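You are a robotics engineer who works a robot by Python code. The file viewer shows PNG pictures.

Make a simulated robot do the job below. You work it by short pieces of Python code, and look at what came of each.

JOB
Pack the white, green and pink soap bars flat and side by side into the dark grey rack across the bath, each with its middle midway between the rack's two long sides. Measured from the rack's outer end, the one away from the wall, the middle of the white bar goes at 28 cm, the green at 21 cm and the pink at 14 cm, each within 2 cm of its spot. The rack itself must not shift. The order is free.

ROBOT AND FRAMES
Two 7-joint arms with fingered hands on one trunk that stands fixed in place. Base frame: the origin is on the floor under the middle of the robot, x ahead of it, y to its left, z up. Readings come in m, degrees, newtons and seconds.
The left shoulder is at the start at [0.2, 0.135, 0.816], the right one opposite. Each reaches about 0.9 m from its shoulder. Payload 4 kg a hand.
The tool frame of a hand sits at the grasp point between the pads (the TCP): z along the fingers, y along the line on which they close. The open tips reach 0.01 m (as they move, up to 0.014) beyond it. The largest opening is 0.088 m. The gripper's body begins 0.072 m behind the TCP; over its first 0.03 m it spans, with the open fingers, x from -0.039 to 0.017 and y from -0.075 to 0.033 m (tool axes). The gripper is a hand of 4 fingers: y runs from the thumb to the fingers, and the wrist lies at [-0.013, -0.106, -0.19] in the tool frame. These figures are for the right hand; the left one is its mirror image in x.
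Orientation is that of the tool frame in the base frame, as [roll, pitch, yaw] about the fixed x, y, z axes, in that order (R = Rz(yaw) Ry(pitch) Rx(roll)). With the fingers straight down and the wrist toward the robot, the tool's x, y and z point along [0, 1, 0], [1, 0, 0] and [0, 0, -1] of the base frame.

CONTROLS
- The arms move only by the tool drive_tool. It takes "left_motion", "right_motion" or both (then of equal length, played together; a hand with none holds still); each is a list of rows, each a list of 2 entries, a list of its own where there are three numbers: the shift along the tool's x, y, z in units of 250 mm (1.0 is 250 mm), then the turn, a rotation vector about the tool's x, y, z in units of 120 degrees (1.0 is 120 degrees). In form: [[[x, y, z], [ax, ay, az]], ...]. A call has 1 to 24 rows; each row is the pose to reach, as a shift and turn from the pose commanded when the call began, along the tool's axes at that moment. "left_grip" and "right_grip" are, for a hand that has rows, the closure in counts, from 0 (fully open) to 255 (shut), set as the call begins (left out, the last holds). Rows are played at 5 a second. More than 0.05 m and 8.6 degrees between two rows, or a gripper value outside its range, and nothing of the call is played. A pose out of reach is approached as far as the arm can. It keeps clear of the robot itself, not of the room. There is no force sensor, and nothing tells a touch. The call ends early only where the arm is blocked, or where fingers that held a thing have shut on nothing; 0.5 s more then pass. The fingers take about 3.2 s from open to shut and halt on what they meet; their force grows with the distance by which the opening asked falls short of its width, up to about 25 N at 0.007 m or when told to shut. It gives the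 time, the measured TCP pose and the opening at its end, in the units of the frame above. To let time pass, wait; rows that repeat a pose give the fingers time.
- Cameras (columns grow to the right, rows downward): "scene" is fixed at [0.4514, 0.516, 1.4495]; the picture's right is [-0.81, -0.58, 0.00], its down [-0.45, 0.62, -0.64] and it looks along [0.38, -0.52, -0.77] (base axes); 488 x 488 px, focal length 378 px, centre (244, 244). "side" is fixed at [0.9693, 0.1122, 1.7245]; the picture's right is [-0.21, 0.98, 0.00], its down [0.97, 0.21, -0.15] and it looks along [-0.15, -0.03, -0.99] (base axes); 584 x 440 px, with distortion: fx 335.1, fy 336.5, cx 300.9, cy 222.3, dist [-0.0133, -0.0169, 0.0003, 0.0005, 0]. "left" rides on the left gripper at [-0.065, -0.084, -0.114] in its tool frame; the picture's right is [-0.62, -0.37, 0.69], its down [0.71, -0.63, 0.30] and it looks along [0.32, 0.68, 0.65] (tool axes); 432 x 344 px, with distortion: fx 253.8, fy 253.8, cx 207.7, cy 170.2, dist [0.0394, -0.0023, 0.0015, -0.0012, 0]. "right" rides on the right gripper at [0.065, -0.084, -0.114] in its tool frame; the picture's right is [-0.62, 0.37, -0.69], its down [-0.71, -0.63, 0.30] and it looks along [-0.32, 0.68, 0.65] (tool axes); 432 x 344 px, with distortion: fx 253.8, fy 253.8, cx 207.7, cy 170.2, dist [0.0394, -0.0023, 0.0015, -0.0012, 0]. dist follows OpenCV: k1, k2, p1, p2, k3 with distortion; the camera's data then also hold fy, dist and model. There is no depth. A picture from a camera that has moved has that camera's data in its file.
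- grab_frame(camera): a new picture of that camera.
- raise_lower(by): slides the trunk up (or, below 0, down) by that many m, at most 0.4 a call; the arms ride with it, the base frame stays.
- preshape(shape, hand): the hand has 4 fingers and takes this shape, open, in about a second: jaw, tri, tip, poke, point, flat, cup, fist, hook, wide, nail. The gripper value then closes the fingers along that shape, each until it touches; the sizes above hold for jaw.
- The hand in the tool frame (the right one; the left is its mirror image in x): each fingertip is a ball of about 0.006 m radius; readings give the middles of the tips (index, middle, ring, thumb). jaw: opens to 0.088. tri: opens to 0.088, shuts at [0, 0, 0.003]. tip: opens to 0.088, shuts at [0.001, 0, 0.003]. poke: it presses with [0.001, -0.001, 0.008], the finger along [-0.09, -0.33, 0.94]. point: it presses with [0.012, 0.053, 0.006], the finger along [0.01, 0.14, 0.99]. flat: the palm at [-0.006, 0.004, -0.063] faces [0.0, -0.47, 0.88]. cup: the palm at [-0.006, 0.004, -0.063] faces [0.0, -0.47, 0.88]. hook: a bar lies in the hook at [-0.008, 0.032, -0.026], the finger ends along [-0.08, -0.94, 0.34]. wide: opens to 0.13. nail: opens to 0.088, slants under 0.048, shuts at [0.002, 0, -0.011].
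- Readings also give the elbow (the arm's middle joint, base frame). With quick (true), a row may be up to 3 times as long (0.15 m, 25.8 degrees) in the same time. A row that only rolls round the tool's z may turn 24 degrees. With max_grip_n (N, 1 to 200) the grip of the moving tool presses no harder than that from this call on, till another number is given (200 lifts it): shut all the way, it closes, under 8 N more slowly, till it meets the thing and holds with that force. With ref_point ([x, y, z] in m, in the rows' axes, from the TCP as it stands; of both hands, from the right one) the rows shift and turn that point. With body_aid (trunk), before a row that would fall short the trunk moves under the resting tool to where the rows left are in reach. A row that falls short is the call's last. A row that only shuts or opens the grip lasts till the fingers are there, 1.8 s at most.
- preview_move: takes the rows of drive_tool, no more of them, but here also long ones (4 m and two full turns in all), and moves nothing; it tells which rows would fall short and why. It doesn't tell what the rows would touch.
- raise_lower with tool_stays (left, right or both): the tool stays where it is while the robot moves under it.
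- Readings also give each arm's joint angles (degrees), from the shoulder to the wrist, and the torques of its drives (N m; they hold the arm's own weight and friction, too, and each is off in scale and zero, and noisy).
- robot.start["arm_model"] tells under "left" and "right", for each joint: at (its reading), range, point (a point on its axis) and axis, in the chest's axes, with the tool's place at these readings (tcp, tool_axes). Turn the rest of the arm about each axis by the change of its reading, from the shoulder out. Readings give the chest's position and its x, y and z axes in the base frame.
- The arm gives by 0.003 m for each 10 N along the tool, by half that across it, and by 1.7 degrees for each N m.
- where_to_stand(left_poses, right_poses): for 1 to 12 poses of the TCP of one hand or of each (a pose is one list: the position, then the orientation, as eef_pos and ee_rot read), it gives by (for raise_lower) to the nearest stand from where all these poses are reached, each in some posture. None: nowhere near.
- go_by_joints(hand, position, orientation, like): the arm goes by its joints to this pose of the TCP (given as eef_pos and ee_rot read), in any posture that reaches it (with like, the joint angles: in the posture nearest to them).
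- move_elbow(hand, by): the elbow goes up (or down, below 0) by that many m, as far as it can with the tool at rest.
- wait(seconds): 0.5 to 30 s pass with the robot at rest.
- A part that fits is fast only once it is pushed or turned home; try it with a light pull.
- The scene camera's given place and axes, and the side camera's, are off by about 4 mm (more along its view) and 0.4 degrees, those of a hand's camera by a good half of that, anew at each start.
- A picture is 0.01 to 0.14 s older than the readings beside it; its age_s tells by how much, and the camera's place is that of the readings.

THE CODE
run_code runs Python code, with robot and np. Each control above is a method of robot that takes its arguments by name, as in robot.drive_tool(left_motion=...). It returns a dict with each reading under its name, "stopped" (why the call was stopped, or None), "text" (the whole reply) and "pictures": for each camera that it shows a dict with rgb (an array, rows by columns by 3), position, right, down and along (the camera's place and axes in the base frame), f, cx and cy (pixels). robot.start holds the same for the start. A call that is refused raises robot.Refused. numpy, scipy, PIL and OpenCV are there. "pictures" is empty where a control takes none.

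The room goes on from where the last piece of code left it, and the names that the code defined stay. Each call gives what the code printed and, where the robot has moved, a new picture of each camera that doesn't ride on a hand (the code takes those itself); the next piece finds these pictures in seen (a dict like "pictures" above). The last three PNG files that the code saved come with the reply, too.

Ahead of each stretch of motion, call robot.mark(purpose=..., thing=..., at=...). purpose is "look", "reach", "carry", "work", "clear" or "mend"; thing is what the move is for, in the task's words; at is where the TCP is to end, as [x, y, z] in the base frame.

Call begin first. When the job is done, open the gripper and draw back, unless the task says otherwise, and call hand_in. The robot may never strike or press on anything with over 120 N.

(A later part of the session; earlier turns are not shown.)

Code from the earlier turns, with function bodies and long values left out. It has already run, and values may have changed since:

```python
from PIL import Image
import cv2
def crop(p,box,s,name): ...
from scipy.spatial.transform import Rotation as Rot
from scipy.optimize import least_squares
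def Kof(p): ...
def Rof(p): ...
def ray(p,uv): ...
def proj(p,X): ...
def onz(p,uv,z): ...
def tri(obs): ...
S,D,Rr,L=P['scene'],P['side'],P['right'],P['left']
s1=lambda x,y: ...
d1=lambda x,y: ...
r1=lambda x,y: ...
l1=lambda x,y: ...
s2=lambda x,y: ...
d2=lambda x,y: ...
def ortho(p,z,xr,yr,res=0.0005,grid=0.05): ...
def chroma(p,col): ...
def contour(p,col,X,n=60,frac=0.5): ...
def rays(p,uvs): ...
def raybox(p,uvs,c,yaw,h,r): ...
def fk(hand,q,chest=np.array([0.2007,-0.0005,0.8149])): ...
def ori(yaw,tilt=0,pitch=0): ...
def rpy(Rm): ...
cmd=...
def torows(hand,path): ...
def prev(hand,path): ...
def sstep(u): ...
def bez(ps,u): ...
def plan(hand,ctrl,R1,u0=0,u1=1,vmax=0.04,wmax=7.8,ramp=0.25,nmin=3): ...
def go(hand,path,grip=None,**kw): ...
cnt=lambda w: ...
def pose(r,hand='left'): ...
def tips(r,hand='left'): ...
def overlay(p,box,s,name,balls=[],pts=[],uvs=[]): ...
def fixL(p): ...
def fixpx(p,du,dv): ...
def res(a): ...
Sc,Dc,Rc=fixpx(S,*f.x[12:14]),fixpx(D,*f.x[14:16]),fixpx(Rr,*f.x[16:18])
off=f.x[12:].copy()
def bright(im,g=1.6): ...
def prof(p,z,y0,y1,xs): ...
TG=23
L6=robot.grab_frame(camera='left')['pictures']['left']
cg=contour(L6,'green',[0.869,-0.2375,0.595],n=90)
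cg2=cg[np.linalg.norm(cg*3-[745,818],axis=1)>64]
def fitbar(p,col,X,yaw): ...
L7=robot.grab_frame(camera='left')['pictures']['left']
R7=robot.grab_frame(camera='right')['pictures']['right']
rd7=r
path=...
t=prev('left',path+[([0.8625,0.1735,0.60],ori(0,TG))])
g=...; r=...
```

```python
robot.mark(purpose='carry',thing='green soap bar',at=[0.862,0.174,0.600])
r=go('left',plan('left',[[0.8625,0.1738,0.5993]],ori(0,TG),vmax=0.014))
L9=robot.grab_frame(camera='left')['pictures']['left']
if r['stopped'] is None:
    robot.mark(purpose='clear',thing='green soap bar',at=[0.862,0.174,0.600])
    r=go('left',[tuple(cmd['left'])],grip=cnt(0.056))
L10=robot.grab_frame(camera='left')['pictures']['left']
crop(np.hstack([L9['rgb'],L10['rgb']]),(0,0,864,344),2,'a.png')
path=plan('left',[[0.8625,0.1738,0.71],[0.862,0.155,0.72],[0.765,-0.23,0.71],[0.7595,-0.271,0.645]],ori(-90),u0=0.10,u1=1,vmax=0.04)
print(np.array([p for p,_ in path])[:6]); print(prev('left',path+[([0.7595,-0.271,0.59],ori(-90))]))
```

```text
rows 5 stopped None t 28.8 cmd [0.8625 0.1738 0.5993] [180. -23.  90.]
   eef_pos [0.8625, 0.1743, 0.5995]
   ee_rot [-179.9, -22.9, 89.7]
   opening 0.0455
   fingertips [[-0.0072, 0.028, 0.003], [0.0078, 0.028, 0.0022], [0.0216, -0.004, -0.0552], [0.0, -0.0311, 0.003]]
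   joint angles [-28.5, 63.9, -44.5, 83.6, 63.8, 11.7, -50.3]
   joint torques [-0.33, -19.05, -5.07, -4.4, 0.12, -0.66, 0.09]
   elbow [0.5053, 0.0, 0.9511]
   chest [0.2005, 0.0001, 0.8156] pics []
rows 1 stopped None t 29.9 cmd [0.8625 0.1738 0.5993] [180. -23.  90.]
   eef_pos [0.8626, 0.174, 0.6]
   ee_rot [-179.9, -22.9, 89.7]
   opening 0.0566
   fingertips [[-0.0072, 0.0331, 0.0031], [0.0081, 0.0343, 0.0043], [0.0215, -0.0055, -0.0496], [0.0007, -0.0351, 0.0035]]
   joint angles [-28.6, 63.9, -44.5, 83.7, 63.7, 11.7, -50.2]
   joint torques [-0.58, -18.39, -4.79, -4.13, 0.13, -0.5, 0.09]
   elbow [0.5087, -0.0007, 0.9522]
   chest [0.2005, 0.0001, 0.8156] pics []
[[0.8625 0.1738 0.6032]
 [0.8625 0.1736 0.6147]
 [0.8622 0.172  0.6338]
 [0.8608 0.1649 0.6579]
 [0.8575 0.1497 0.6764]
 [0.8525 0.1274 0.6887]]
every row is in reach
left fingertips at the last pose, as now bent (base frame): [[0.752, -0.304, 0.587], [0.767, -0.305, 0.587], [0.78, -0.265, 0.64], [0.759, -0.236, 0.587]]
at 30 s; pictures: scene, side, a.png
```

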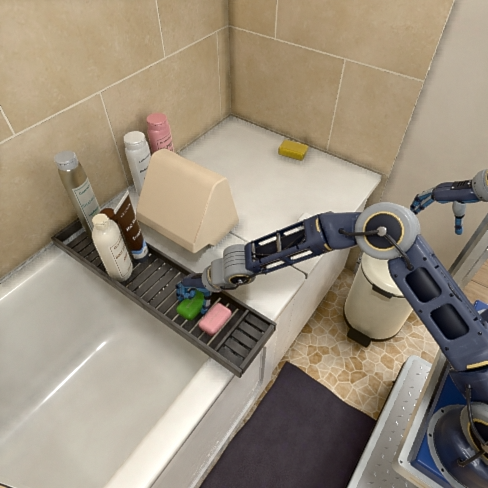

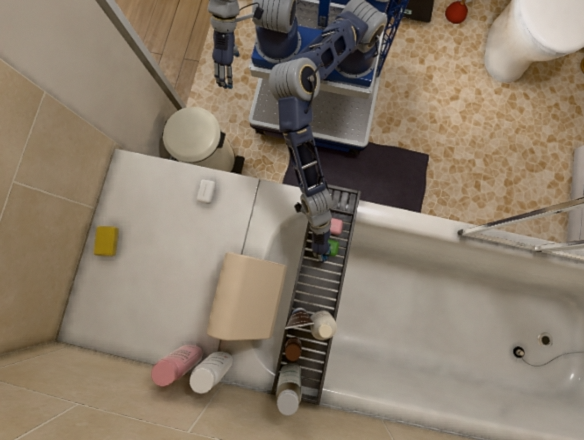

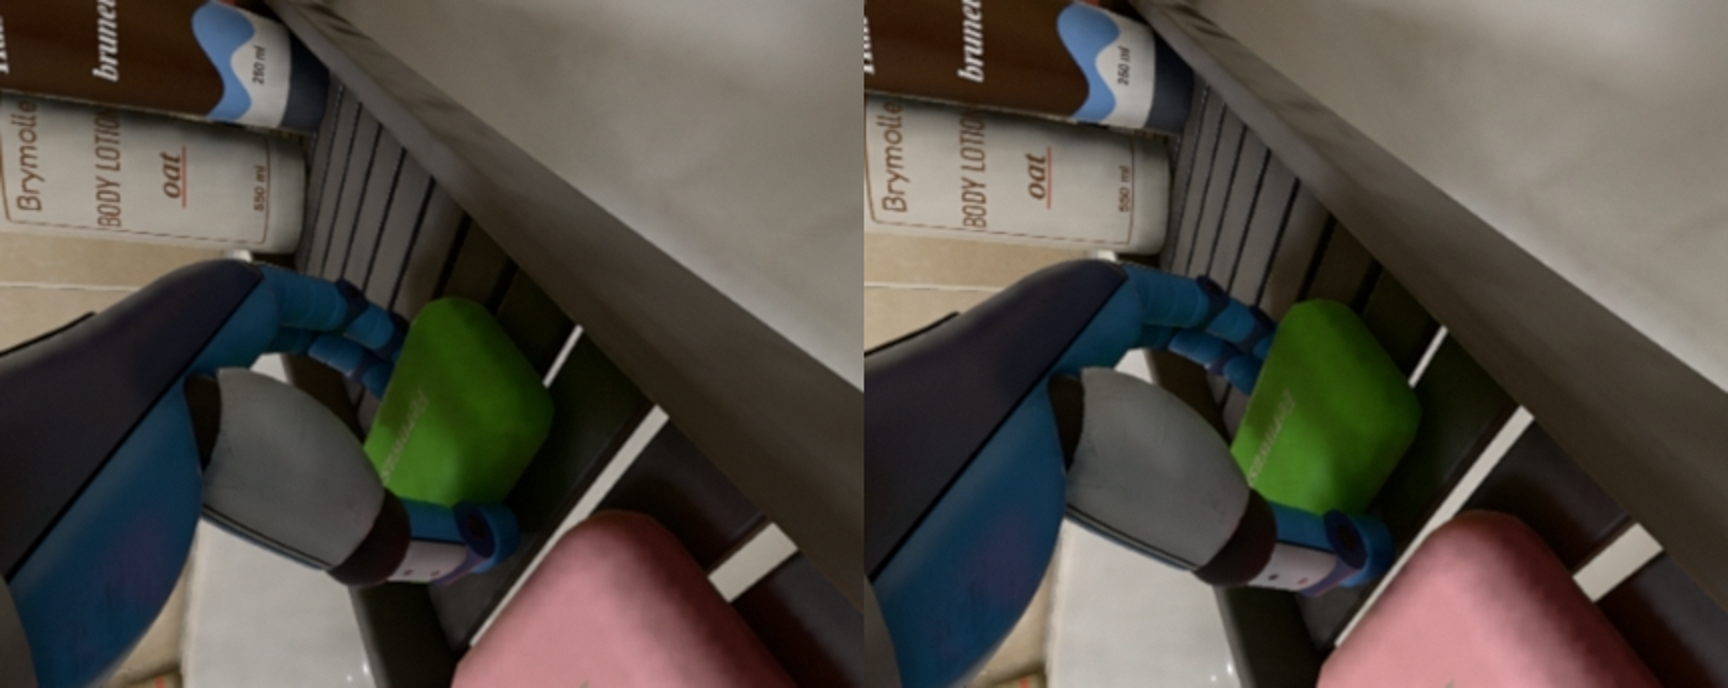

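```python
robot.mark(purpose='reach',thing='white soap bar',at=[0.7595,-0.271,0.591])
r=go('left',path)
L11=robot.grab_frame(camera='left')['pictures']['left']; rd11=r
def boxpts(c,yaw,h=(0.04,0.025,0.013),rr=0.0107):
    d=np.random.default_rng(0).normal(size=(3000,3)); d/=np.linalg.norm(d,axis=1)[:,None]
    return np.array(c)+(np.sign(d)*(np.array(h)-rr)+d*rr)@Rot.from_euler('z',yaw).as_matrix().T
def outline(p,c,yaw):
    hull=cv2.convexHull(proj(p,boxpts(c,yaw)).astype(np.float32))[:,0]
    o=[]
    for a,b in zip(hull,np.roll(hull,-1,0)):
        n=max(1,int(np.linalg.norm(b-a)/4)); o+=[a+(b-a)*k/n for k in range(n)]
    return np.array(o)
overlay(fixL(L11),(110,110,350,330),5,'a.png',balls=tips(r),uvs=outline(fixL(L11),[0.7595,-0.271,0.588],0))
print('green',fitbar(fixpx(seen['side'],*off[2:4]),'green',[0.862,0.175,0.598],np.pi/2),fitbar(fixpx(seen['scene'],*off[0:2]),'green',[0.862,0.175,0.598],np.pi/2))
print('pink',fitbar(fixpx(seen['side'],*off[2:4]),'pink',[0.789,0.175,0.598],np.pi/2),fitbar(fixpx(seen['scene'],*off[0:2]),'pink',[0.789,0.175,0.598],np.pi/2))
```

```text
rows 20 stopped None t 34.5 cmd [ 0.7595 -0.271   0.645 ] [180.   0.   0.]
   eef_pos [0.7591, -0.2713, 0.6463]
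   ee_rot [-179.8, 0.2, 0.0]
   opening 0.0566
   fingertips [[-0.0072, 0.0331, 0.0031], [0.0081, 0.034, 0.0031], [0.0206, -0.0058, -0.0473], [0.0007, -0.0351, 0.0035]]
   joint angles [-32.4, 64.5, -11.5, 51.2, 52.8, 57.0, -88.2]
   joint torques [-0.12, -20.74, -0.27, -5.53, 0.45, -0.07, 0.14]
   elbow [0.4924, -0.0416, 0.9373]
   chest [0.2011, 0.0, 0.815] pics []
green (array([0.5601, 0.1438, 1.5999]), np.float64(71.81008444400307)) (array([0.8586, 0.1791, 1.3401]), np.float64(3.825368676717246))
pink (array([0.7822, 0.1813, 1.3212]), np.float64(7.00994259256379)) (array([0.7881, 0.1737, 1.5521]), np.float64(0.5599026852743552))
at 35 s; pictures: scene, side, a.png
```

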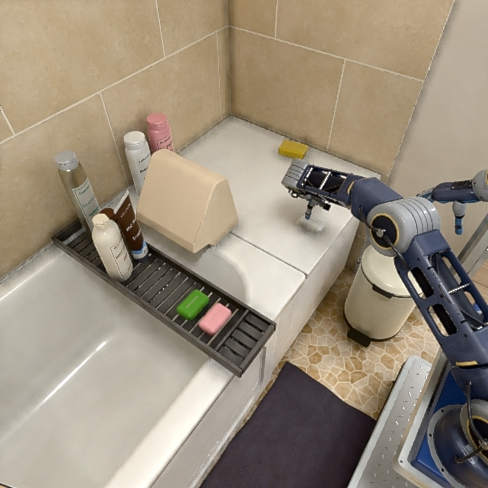

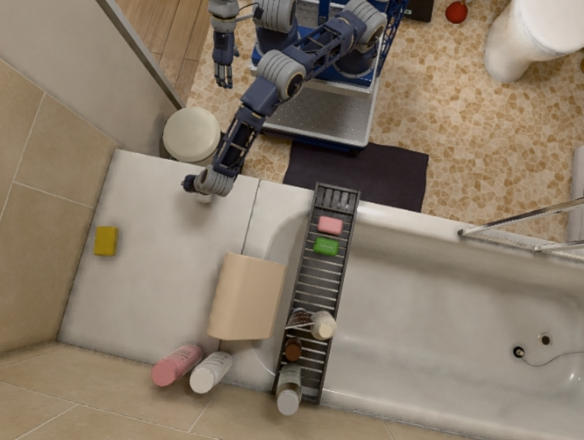

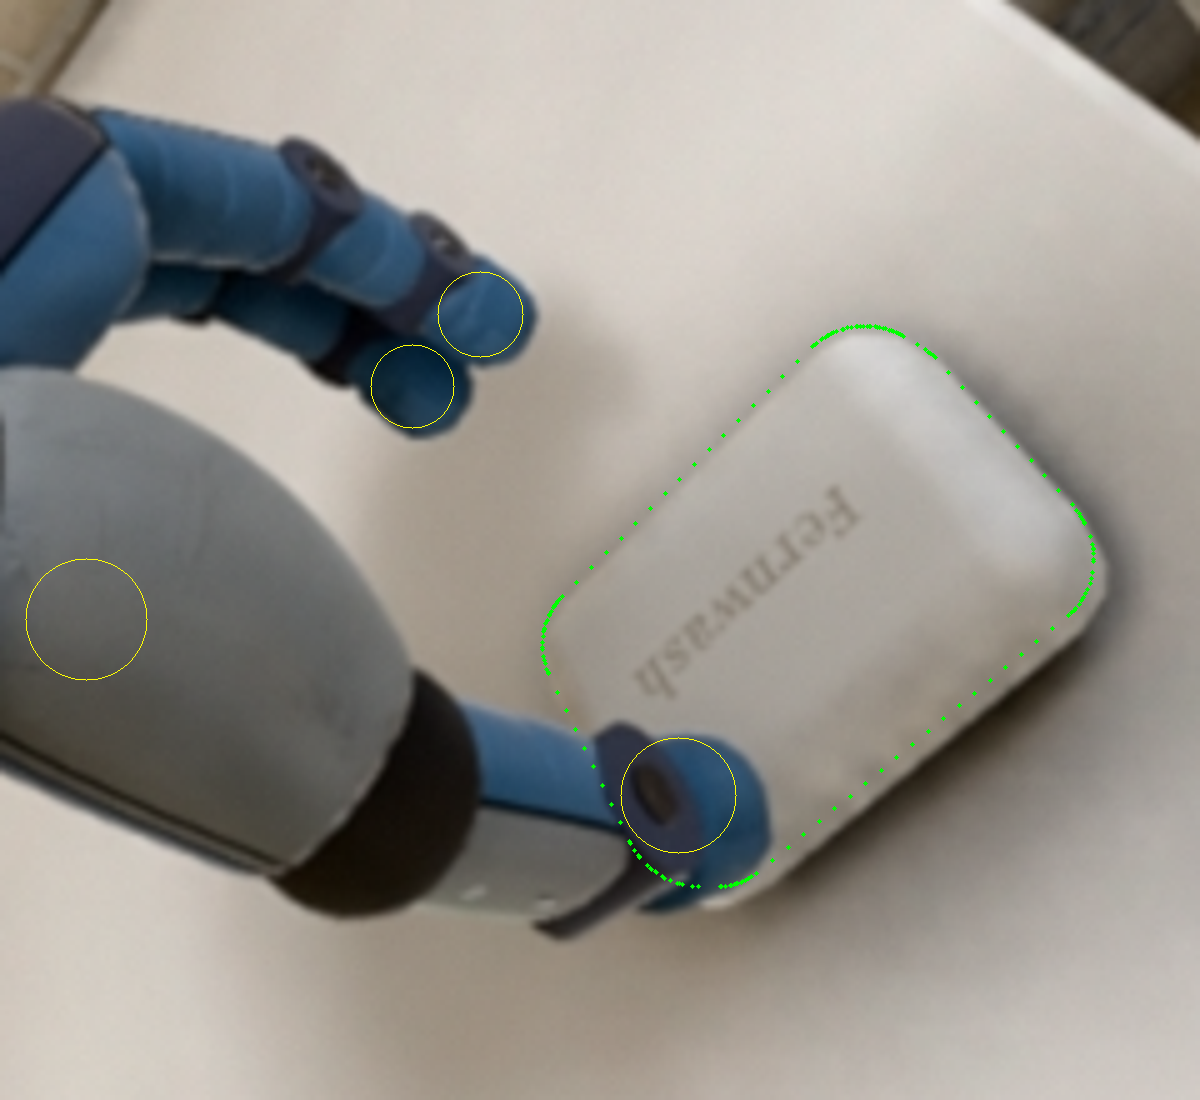

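```python
Image.fromarray(np.hstack([ortho(p,0.602,(0.63,1.10),(0.07,0.29)) for p in (Dc,fixpx(seen['side'],*off[2:4]),fixpx(seen['scene'],*off[0:2]))])).save('b.png')
robot.mark(purpose='reach',thing='white soap bar',at=[0.7595,-0.270,0.590])
r=go('left',plan('left',[[0.7597,-0.2702,0.5897]],ori(-90),vmax=0.015),grip=cnt(0.070))
if r['stopped'] is None:
    r=go('left',[tuple(cmd['left'])],grip=255,max_grip_n=12)
L12=robot.grab_frame(camera='left')['pictures']['left']; rd12=r
crop(L12,(0,0,432,344),3,'a.png')
```

```text
rows 5 stopped None t 35.9 cmd [ 0.7597 -0.2702  0.5897] [180.   0.   0.]
   eef_pos [0.7593, -0.2698, 0.5891]
   ee_rot [-179.8, 0.3, -0.2]
   opening 0.0719
   fingertips [[-0.0064, 0.0408, 0.0028], [0.0062, 0.0406, 0.0031], [0.0206, -0.0058, -0.0473], [-0.0002, -0.0421, 0.0023]]
   joint angles [-31.3, 69.6, -9.1, 50.7, 53.5, 53.2, -91.7]
   joint torques [-0.26, -21.33, -0.33, -5.87, 0.48, -0.05, 0.09]
   elbow [0.5041, -0.0431, 0.9072]
   chest [0.2012, 0.0, 0.815] pics []
rows 1 stopped None t 37.8 cmd [ 0.7597 -0.2702  0.5897] [180.   0.   0.]
   eef_pos [0.7595, -0.2696, 0.5891]
   ee_rot [-179.7, 0.3, -0.2]
   opening 0.0469
   fingertips [[-0.007, 0.0279, 0.0038], [0.0064, 0.0283, 0.0037], [0.0204, -0.0063, -0.0514], [-0.0003, -0.032, 0.0027]]
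   joint angles [-31.3, 69.6, -9.1, 50.7, 53.5, 53.2, -91.7]
   joint torques [-0.65, -21.64, -0.31, -5.88, 0.49, 0.08, 0.12]
   elbow [0.5041, -0.0431, 0.9072]
   chest [0.2012, 0.0, 0.815] pics []
at 38 s; pictures: scene, side, b.png, a.png
```

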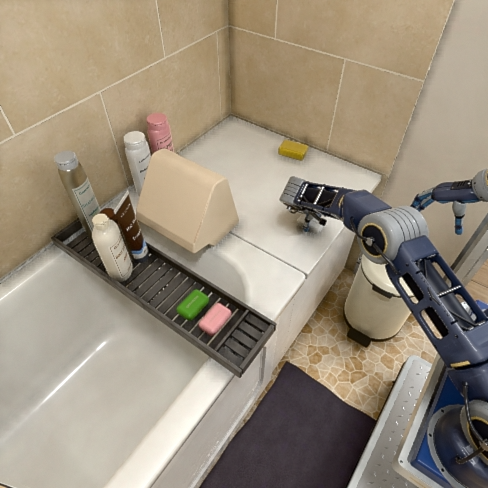

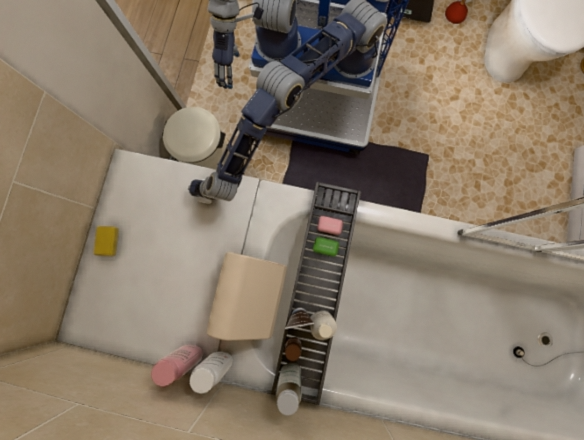

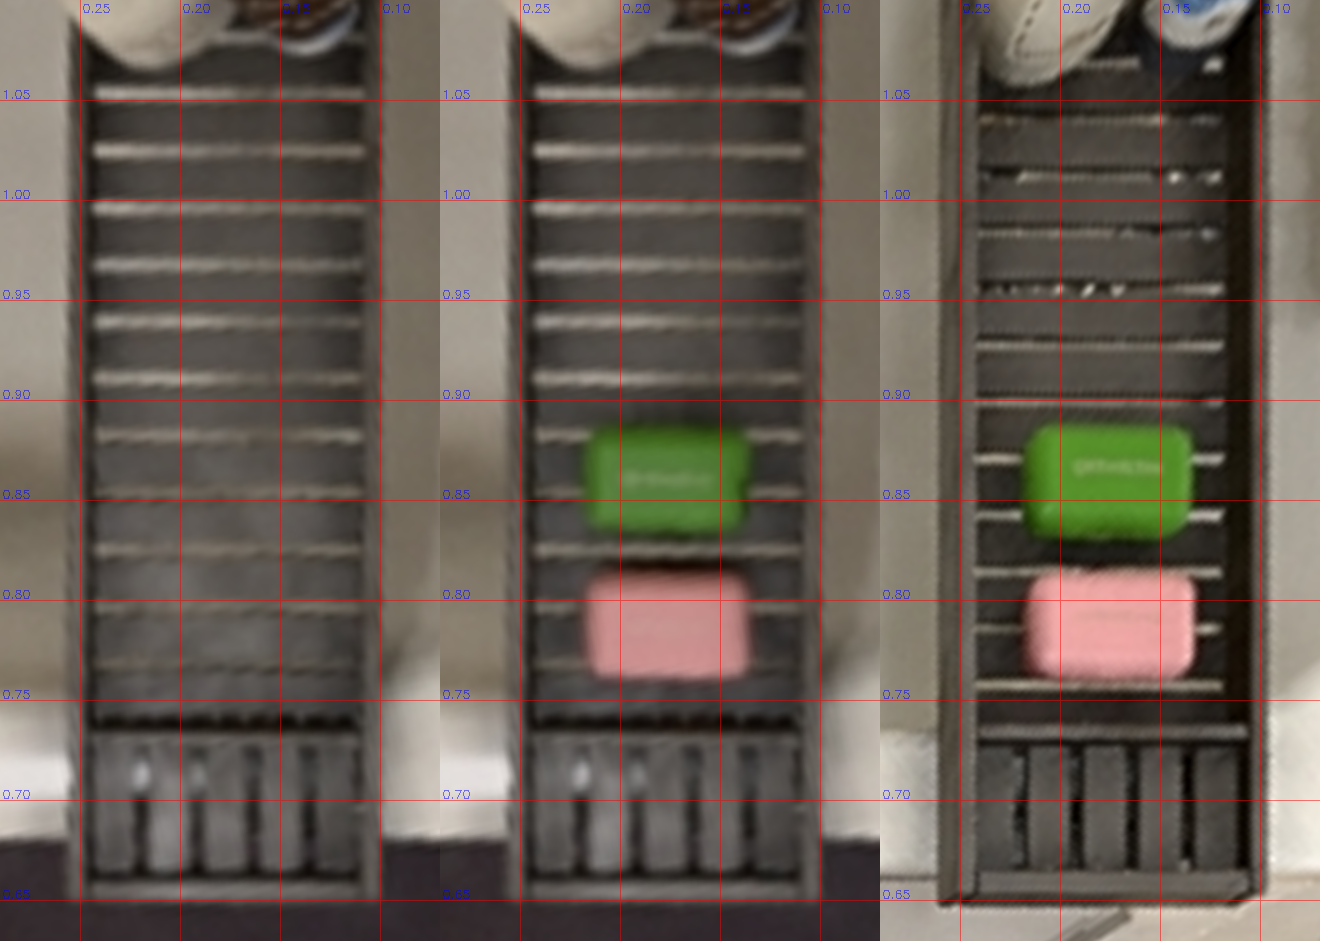

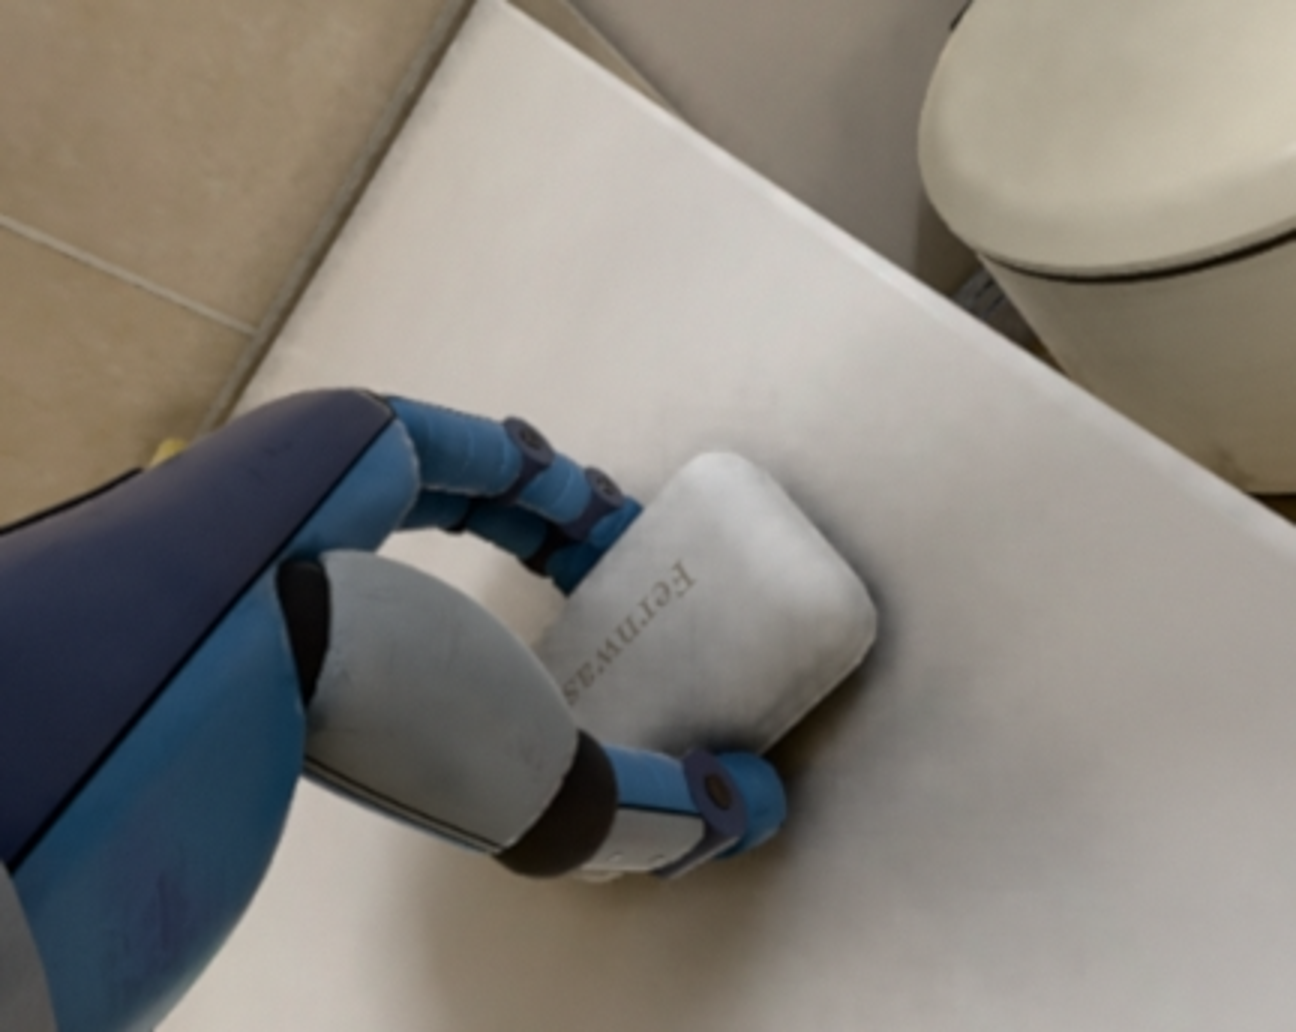

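```python
path=plan('left',[[0.76,-0.27,0.69],[0.76,-0.22,0.70],[0.79,0.15,0.69],[0.915,0.1755,0.69],[0.9345,0.1755,0.65]],ori(0),u0=0.07,u1=0.95,vmax=0.038)
hp=np.array([[x,y,z] for x in (-0.04,0.04) for y in (-0.045,0.06) for z in (0.016,-0.11)]+[[-0.09,-0.084,-0.114],[0.06,-0.106,-0.19]])
lo,hi=np.array([0.95,-0.155,0.5]),np.array([1.25,0.068,0.8])
clr=min(np.linalg.norm(np.maximum(0,np.maximum(lo-(p+hp@Q.T),(p+hp@Q.T)-hi)),axis=1).min() for p,Q in path)
t=prev('left',path+[([0.9345,0.1755,0.60],ori(0))]); print(len(path),clr,t)
if t.startswith('every row') and clr>0.04:
    robot.mark(purpose='carry',thing='white soap bar',at=[0.934,0.1755,0.600])
    r=go('left',path)
    L13=robot.grab_frame(camera='left')['pictures']['left']; rd13=r
    overlay(fixL(L13),(0,0,432,344),3,'a.png',uvs=outline(fixL(L13),[0.860,0.1755,0.5985],np.pi/2))
```

```text
20 0.03356029415536408 every row is in reach
left fingertips at the last pose, as now bent (base frame): [[0.962, 0.169, 0.598], [0.962, 0.183, 0.598], [0.928, 0.197, 0.652], [0.902, 0.176, 0.598]]
at 38 s; pictures: scene, side
```

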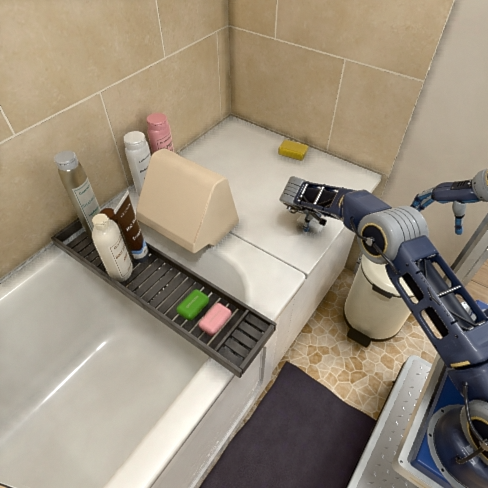

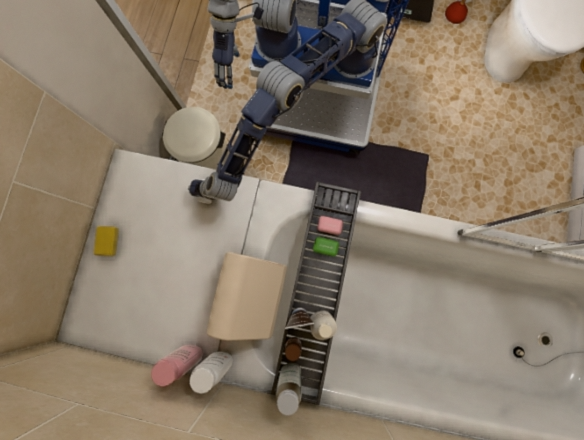

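```python
path=plan('left',[[0.76,-0.27,0.69],[0.745,-0.21,0.70],[0.76,0.18,0.69],[0.905,0.185,0.69],[0.9345,0.1755,0.65]],ori(0),u0=0.07,u1=0.9,vmax=0.039)
clr=min(np.linalg.norm(np.maximum(0,np.maximum(lo-(p+hp@Q.T),(p+hp@Q.T)-hi)),axis=1).min() for p,Q in path)
t=prev('left',path+[([0.9345,0.1755,0.60],ori(0))]); print(len(path),clr,t)
if t.startswith('every row') and clr>0.04:
    robot.mark(purpose='carry',thing='white soap bar',at=[0.934,0.1755,0.600])
    r=go('left',path)
    L13=robot.grab_frame(camera='left')['pictures']['left']; rd13=r
    overlay(fixL(L13),(0,0,432,344),3,'a.png',uvs=outline(fixL(L13),[0.860,0.1755,0.5985],np.pi/2))
```

```text
20 0.04637089263325702 every row is in reach
left fingertips at the last pose, as now bent (base frame): [[0.962, 0.169, 0.598], [0.962, 0.183, 0.598], [0.928, 0.197, 0.652], [0.902, 0.176, 0.598]]
rows 20 stopped None t 42.3 cmd [0.9345 0.1755 0.65  ] [180.   0.  90.]
   eef_pos [0.934, 0.1742, 0.6495]
   ee_rot [180.0, 0.0, 89.9]
   opening 0.0468
   fingertips [[-0.0078, 0.0281, 0.0028], [0.0064, 0.0283, 0.0037], [0.0212, -0.004, -0.0545], [-0.0003, -0.032, 0.0027]]
   joint angles [-11.9, 65.5, -38.6, 58.7, 63.2, 34.7, -40.3]
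   joint torques [-0.78, -21.89, -3.28, -5.3, 0.41, -0.53, 0.06]
   elbow [0.5354, 0.0897, 0.9398]
   chest [0.2018, -0.0, 0.816] pics []
at 42 s; pictures: scene, side, a.png
```

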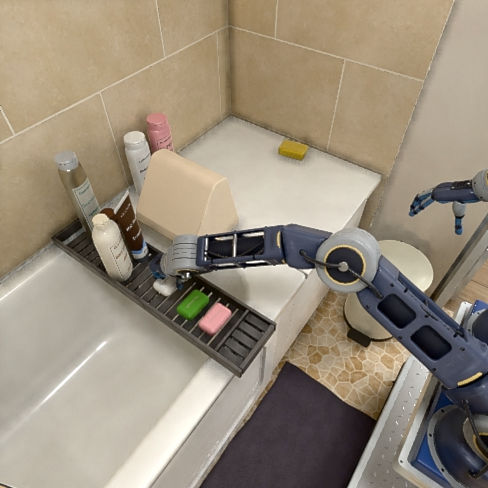

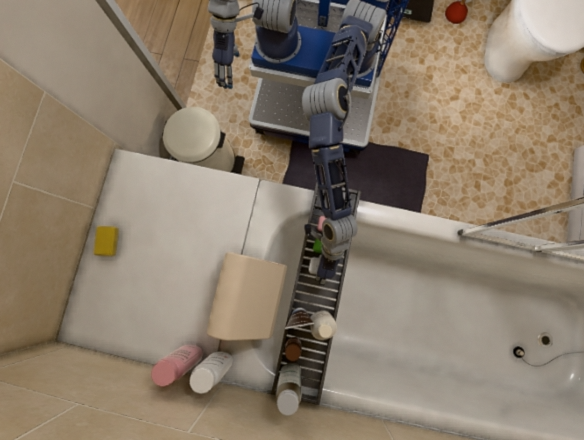

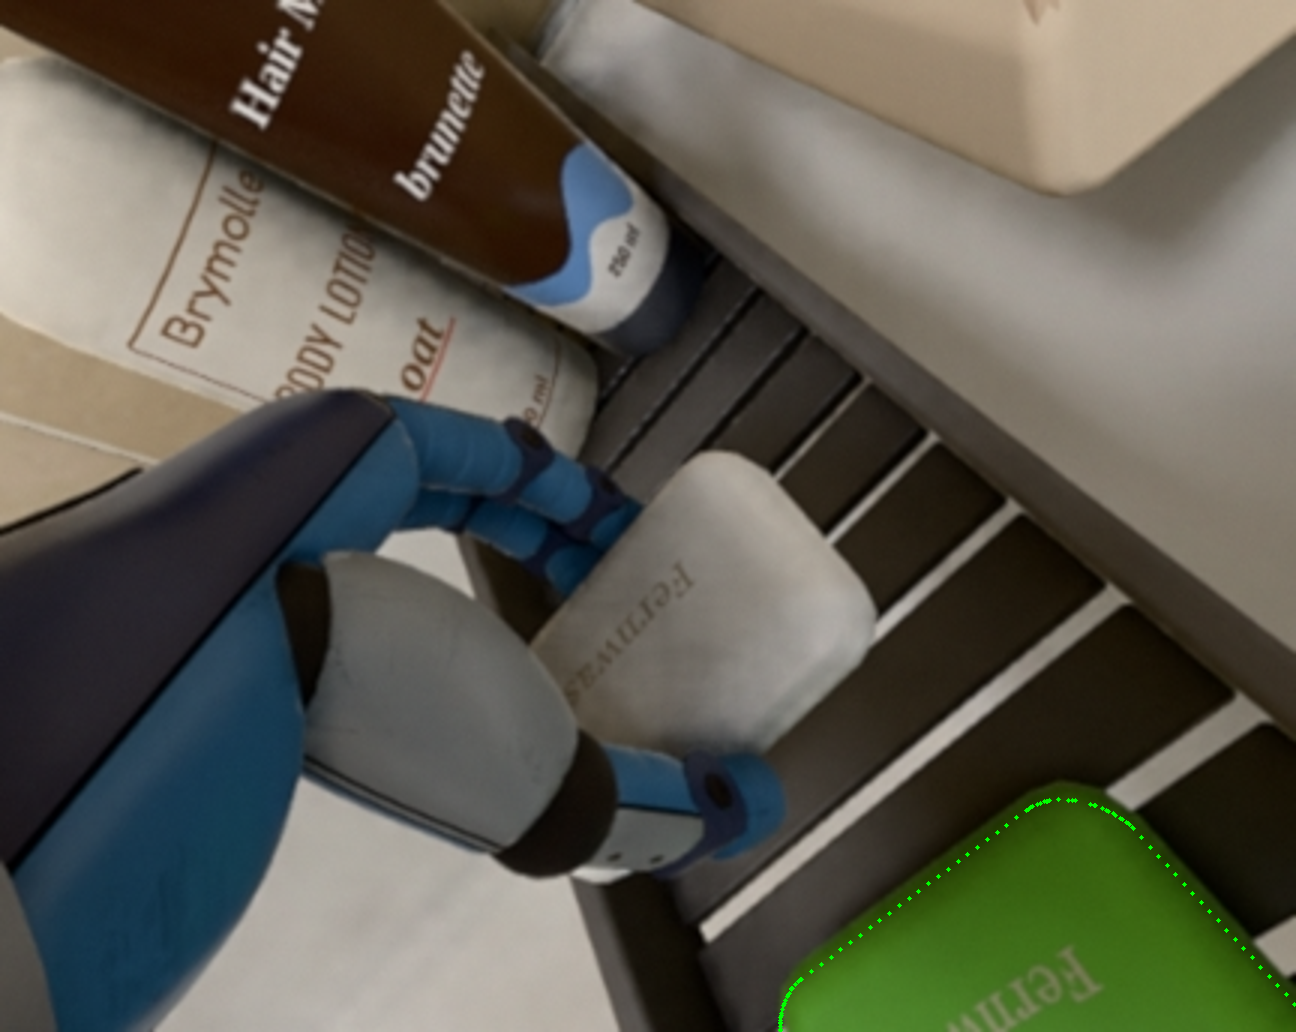

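```python
robot.mark(purpose='carry',thing='white soap bar',at=[0.9345,0.1755,0.600])
r=go('left',plan('left',[[0.935,0.176,0.5997]],ori(0),vmax=0.014))
L14=robot.grab_frame(camera='left')['pictures']['left']
if r['stopped'] is None:
    robot.mark(purpose='clear',thing='white soap bar',at=[0.9345,0.1755,0.600])
    r=go('left',[tuple(cmd['left'])],grip=cnt(0.056))
L15=robot.grab_frame(camera='left')['pictures']['left']
crop(np.hstack([L14['rgb'],L15['rgb']]),(0,0,864,344),2,'a.png')
```

```text
rows 5 stopped None t 43.7 cmd [0.935  0.176  0.5997] [180.   0.  90.]
   eef_pos [0.9343, 0.1769, 0.6005]
   ee_rot [180.0, 0.0, 89.9]
   opening 0.0468
   fingertips [[-0.0078, 0.0281, 0.0028], [0.0064, 0.0283, 0.0037], [0.0212, -0.004, -0.0545], [-0.0003, -0.032, 0.0027]]
   joint angles [-11.0, 69.7, -36.5, 58.4, 67.4, 31.0, -44.4]
   joint torques [-0.93, -21.67, -3.07, -5.2, 0.39, -0.45, 0.07]
   elbow [0.5448, 0.0929, 0.913]
   chest [0.2009, -0.0001, 0.8142] pics []
rows 1 stopped None t 44.8 cmd [0.935  0.176  0.5997] [180.   0.  90.]
   eef_pos [0.9342, 0.1767, 0.6008]
   ee_rot [180.0, 0.0, 89.8]
   opening 0.057
   fingertips [[-0.0072, 0.034, 0.0037], [0.0074, 0.0326, 0.0034], [0.0201, -0.0047, -0.0514], [0.0, -0.0345, 0.0031]]
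   joint angles [-11.0, 69.7, -36.5, 58.4, 67.4, 31.0, -44.4]
   joint torques [-0.48, -20.87, -3.31, -5.04, 0.25, -0.34, 0.08]
   elbow [0.5448, 0.0929, 0.913]
   chest [0.2009, -0.0001, 0.8142] pics []
at 45 s; pictures: scene, side, a.png
```

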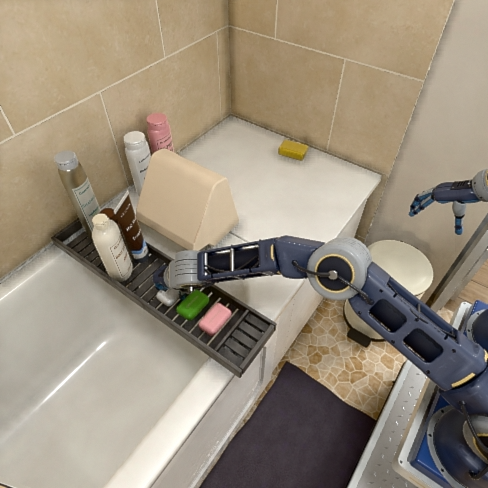

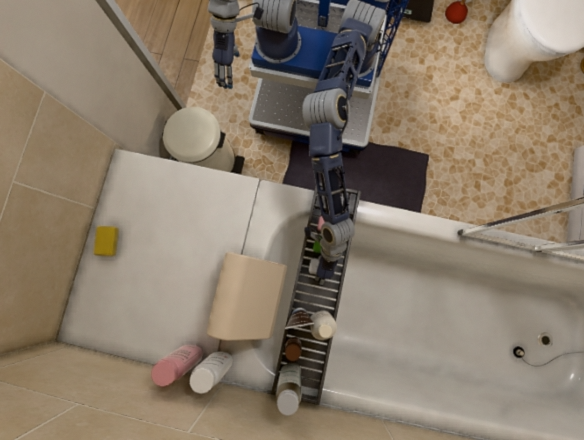

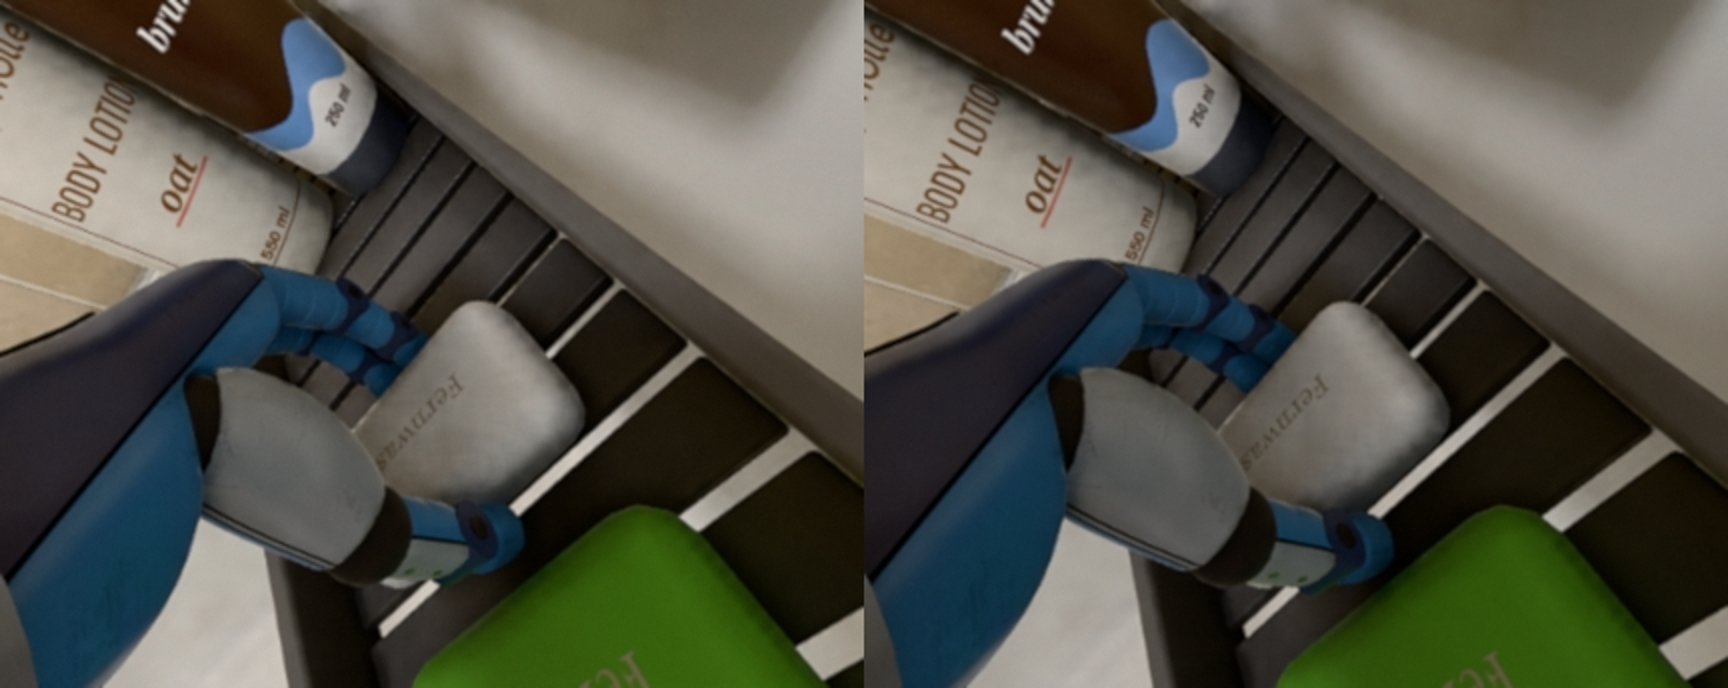

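```python
robot.mark(purpose='clear',thing='white soap bar',at=[0.62,0.176,0.79])
path=plan('left',[[0.937,0.176,0.69],[0.93,0.176,0.75],[0.62,0.176,0.79]],ori(0),vmax=0.04)
k=next(i for i,(p,_) in enumerate(path) if p[2]>0.645)+1
print(np.array([p for p,_ in path])[:k]); t=prev('left',path); print(t)
if t.startswith('every row'):
    r=go('left',path[:k])
    if r['stopped'] is None: r=go('left',path[k:],grip=0)
Df=fixpx(robot.grab_frame(camera='side')['pictures']['side'],*off[2:4]); Sf=fixpx(robot.grab_frame(camera='scene')['pictures']['scene'],*off[0:2])
ims=[ortho(p,0.605,(0.63,1.10),(0.07,0.29)) for p in (Dc,Df,Sf)]
for im in ims[1:]:
    for d in (0.14,0.21,0.28):
        c=(int((0.29-0.176)/0.0005),int((1.10-0.651-d)/0.0005)); cv2.drawMarker(im,c,(0,0,255),0,14,1); cv2.circle(im,c,40,(0,0,255),1)
Image.fromarray(np.hstack(ims)).save('a.png')
for nm,A,B,bx in (('side outer end',D,Df,(308,178,366,214)),('side wall end',D,Df,(268,300,340,415)),('scene outer end',S,Sf,(228,305,280,380))):
    g=lambda p:cv2.cvtColor(p['rgb'][bx[1]:bx[3],bx[0]:bx[2]],cv2.COLOR_RGB2GRAY).astype(np.float32)
    print(nm,cv2.findTransformECC(g(A),g(B),np.eye(2,3,dtype=np.float32),cv2.MOTION_TRANSLATION)[1][:,2])
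```

```text
[[0.9351 0.176  0.6054]
 [0.9351 0.176  0.6224]
 [0.9327 0.176  0.6505]]
every row is in reach
left fingertips at the last pose, as now bent (base frame): [[0.654, 0.168, 0.787], [0.653, 0.183, 0.788], [0.615, 0.197, 0.842], [0.585, 0.176, 0.788]]
rows 3 stopped None t 45.8 cmd [0.9327 0.176  0.6505] [180.   0.  90.]
   eef_pos [0.9331, 0.1777, 0.6512]
   ee_rot [180.0, 0.0, 89.9]
   opening 0.057
   fingertips [[-0.0072, 0.034, 0.0037], [0.0068, 0.0348, 0.0029], [0.0209, -0.0055, -0.047], [0.0, -0.0345, 0.0031]]
   joint angles [-12.1, 65.0, -38.9, 59.5, 63.8, 34.8, -41.0]
   joint torques [-0.64, -20.17, -3.46, -5.39, 0.19, -0.27, 0.13]
   elbow [0.5355, 0.0864, 0.9431]
   chest [0.2009, -0.0001, 0.8142] pics []
rows 11 stopped None t 48.3 cmd [0.62  0.176 0.79 ] [180.   0.  90.]
   eef_pos [0.6208, 0.1755, 0.791]
   ee_rot [179.9, 0.0, 89.8]
   opening 0.0822
   fingertips [[-0.0071, 0.0477, 0.0024], [0.0063, 0.0499, 0.0029], [0.0209, -0.0055, -0.047], [-0.0006, -0.0501, -0.0004]]
   joint angles [-36.9, 5.4, -48.9, 129.8, 47.9, 14.2, -54.2]
   joint torques [-0.66, -5.42, -0.64, -5.6, 0.14, -0.18, 0.11]
   elbow [0.2621, 0.1207, 1.1724]
   chest [0.2014, -0.0003, 0.8157] pics []
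side outer end [-0.0687 -0.0006]
side wall end [-0.0108 -0.0074]
scene outer end [0.2739 0.2279]
at 48 s; pictures: scene, side, a.png
```

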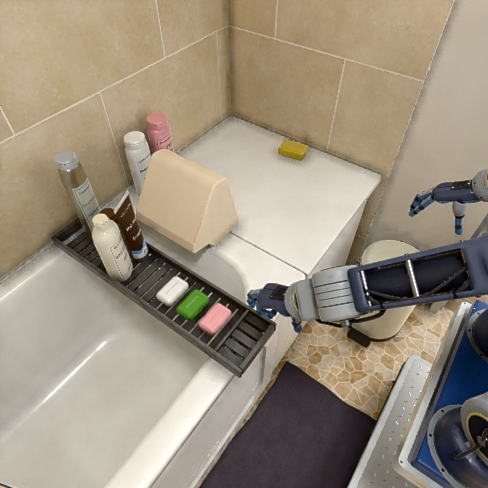

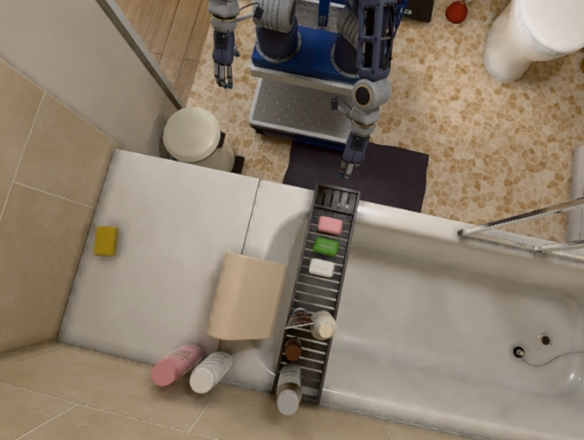

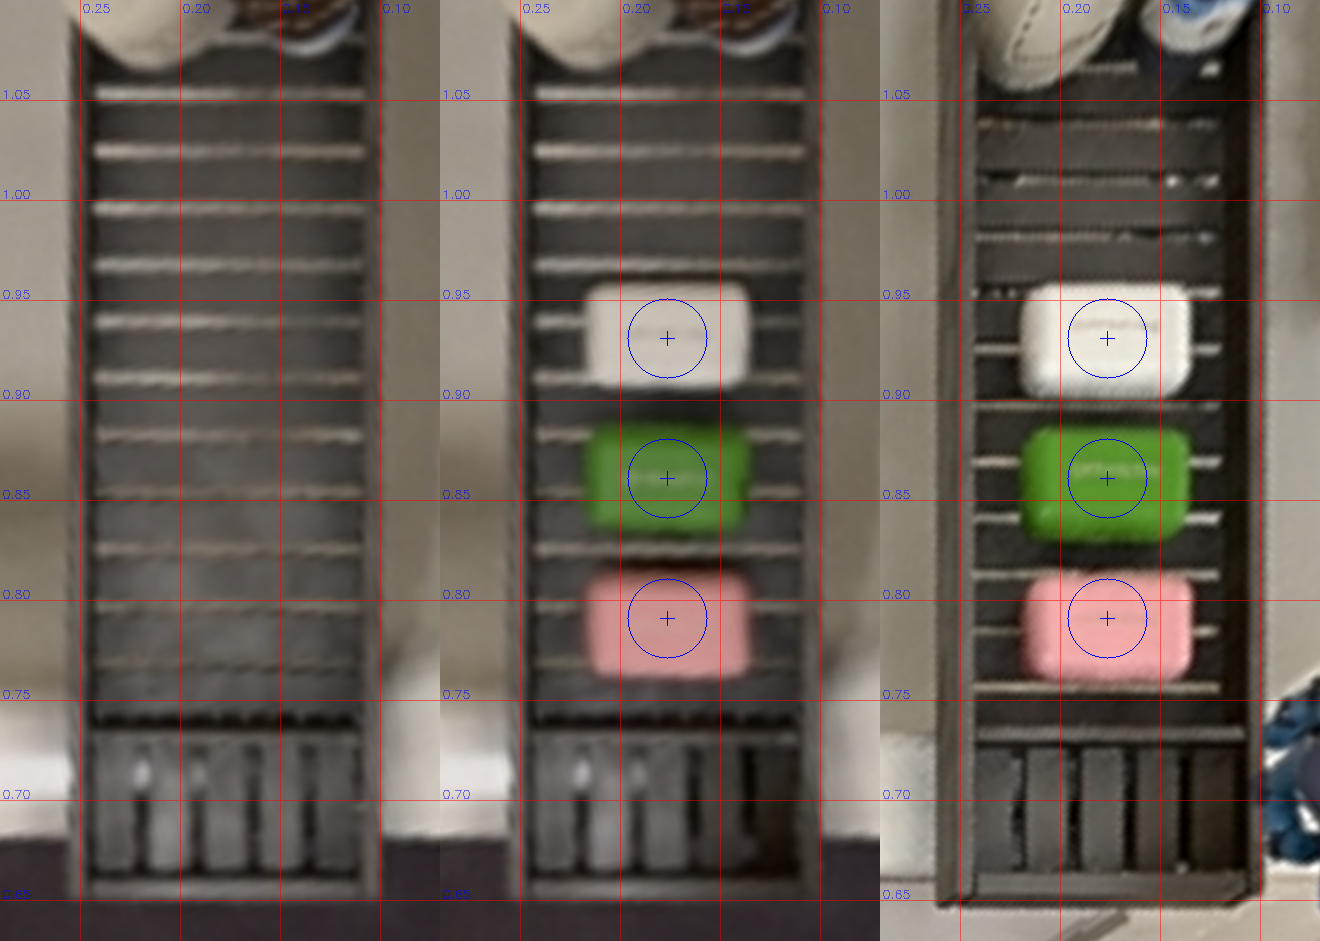

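Request:
hand_in()

```text
Handed in.
```

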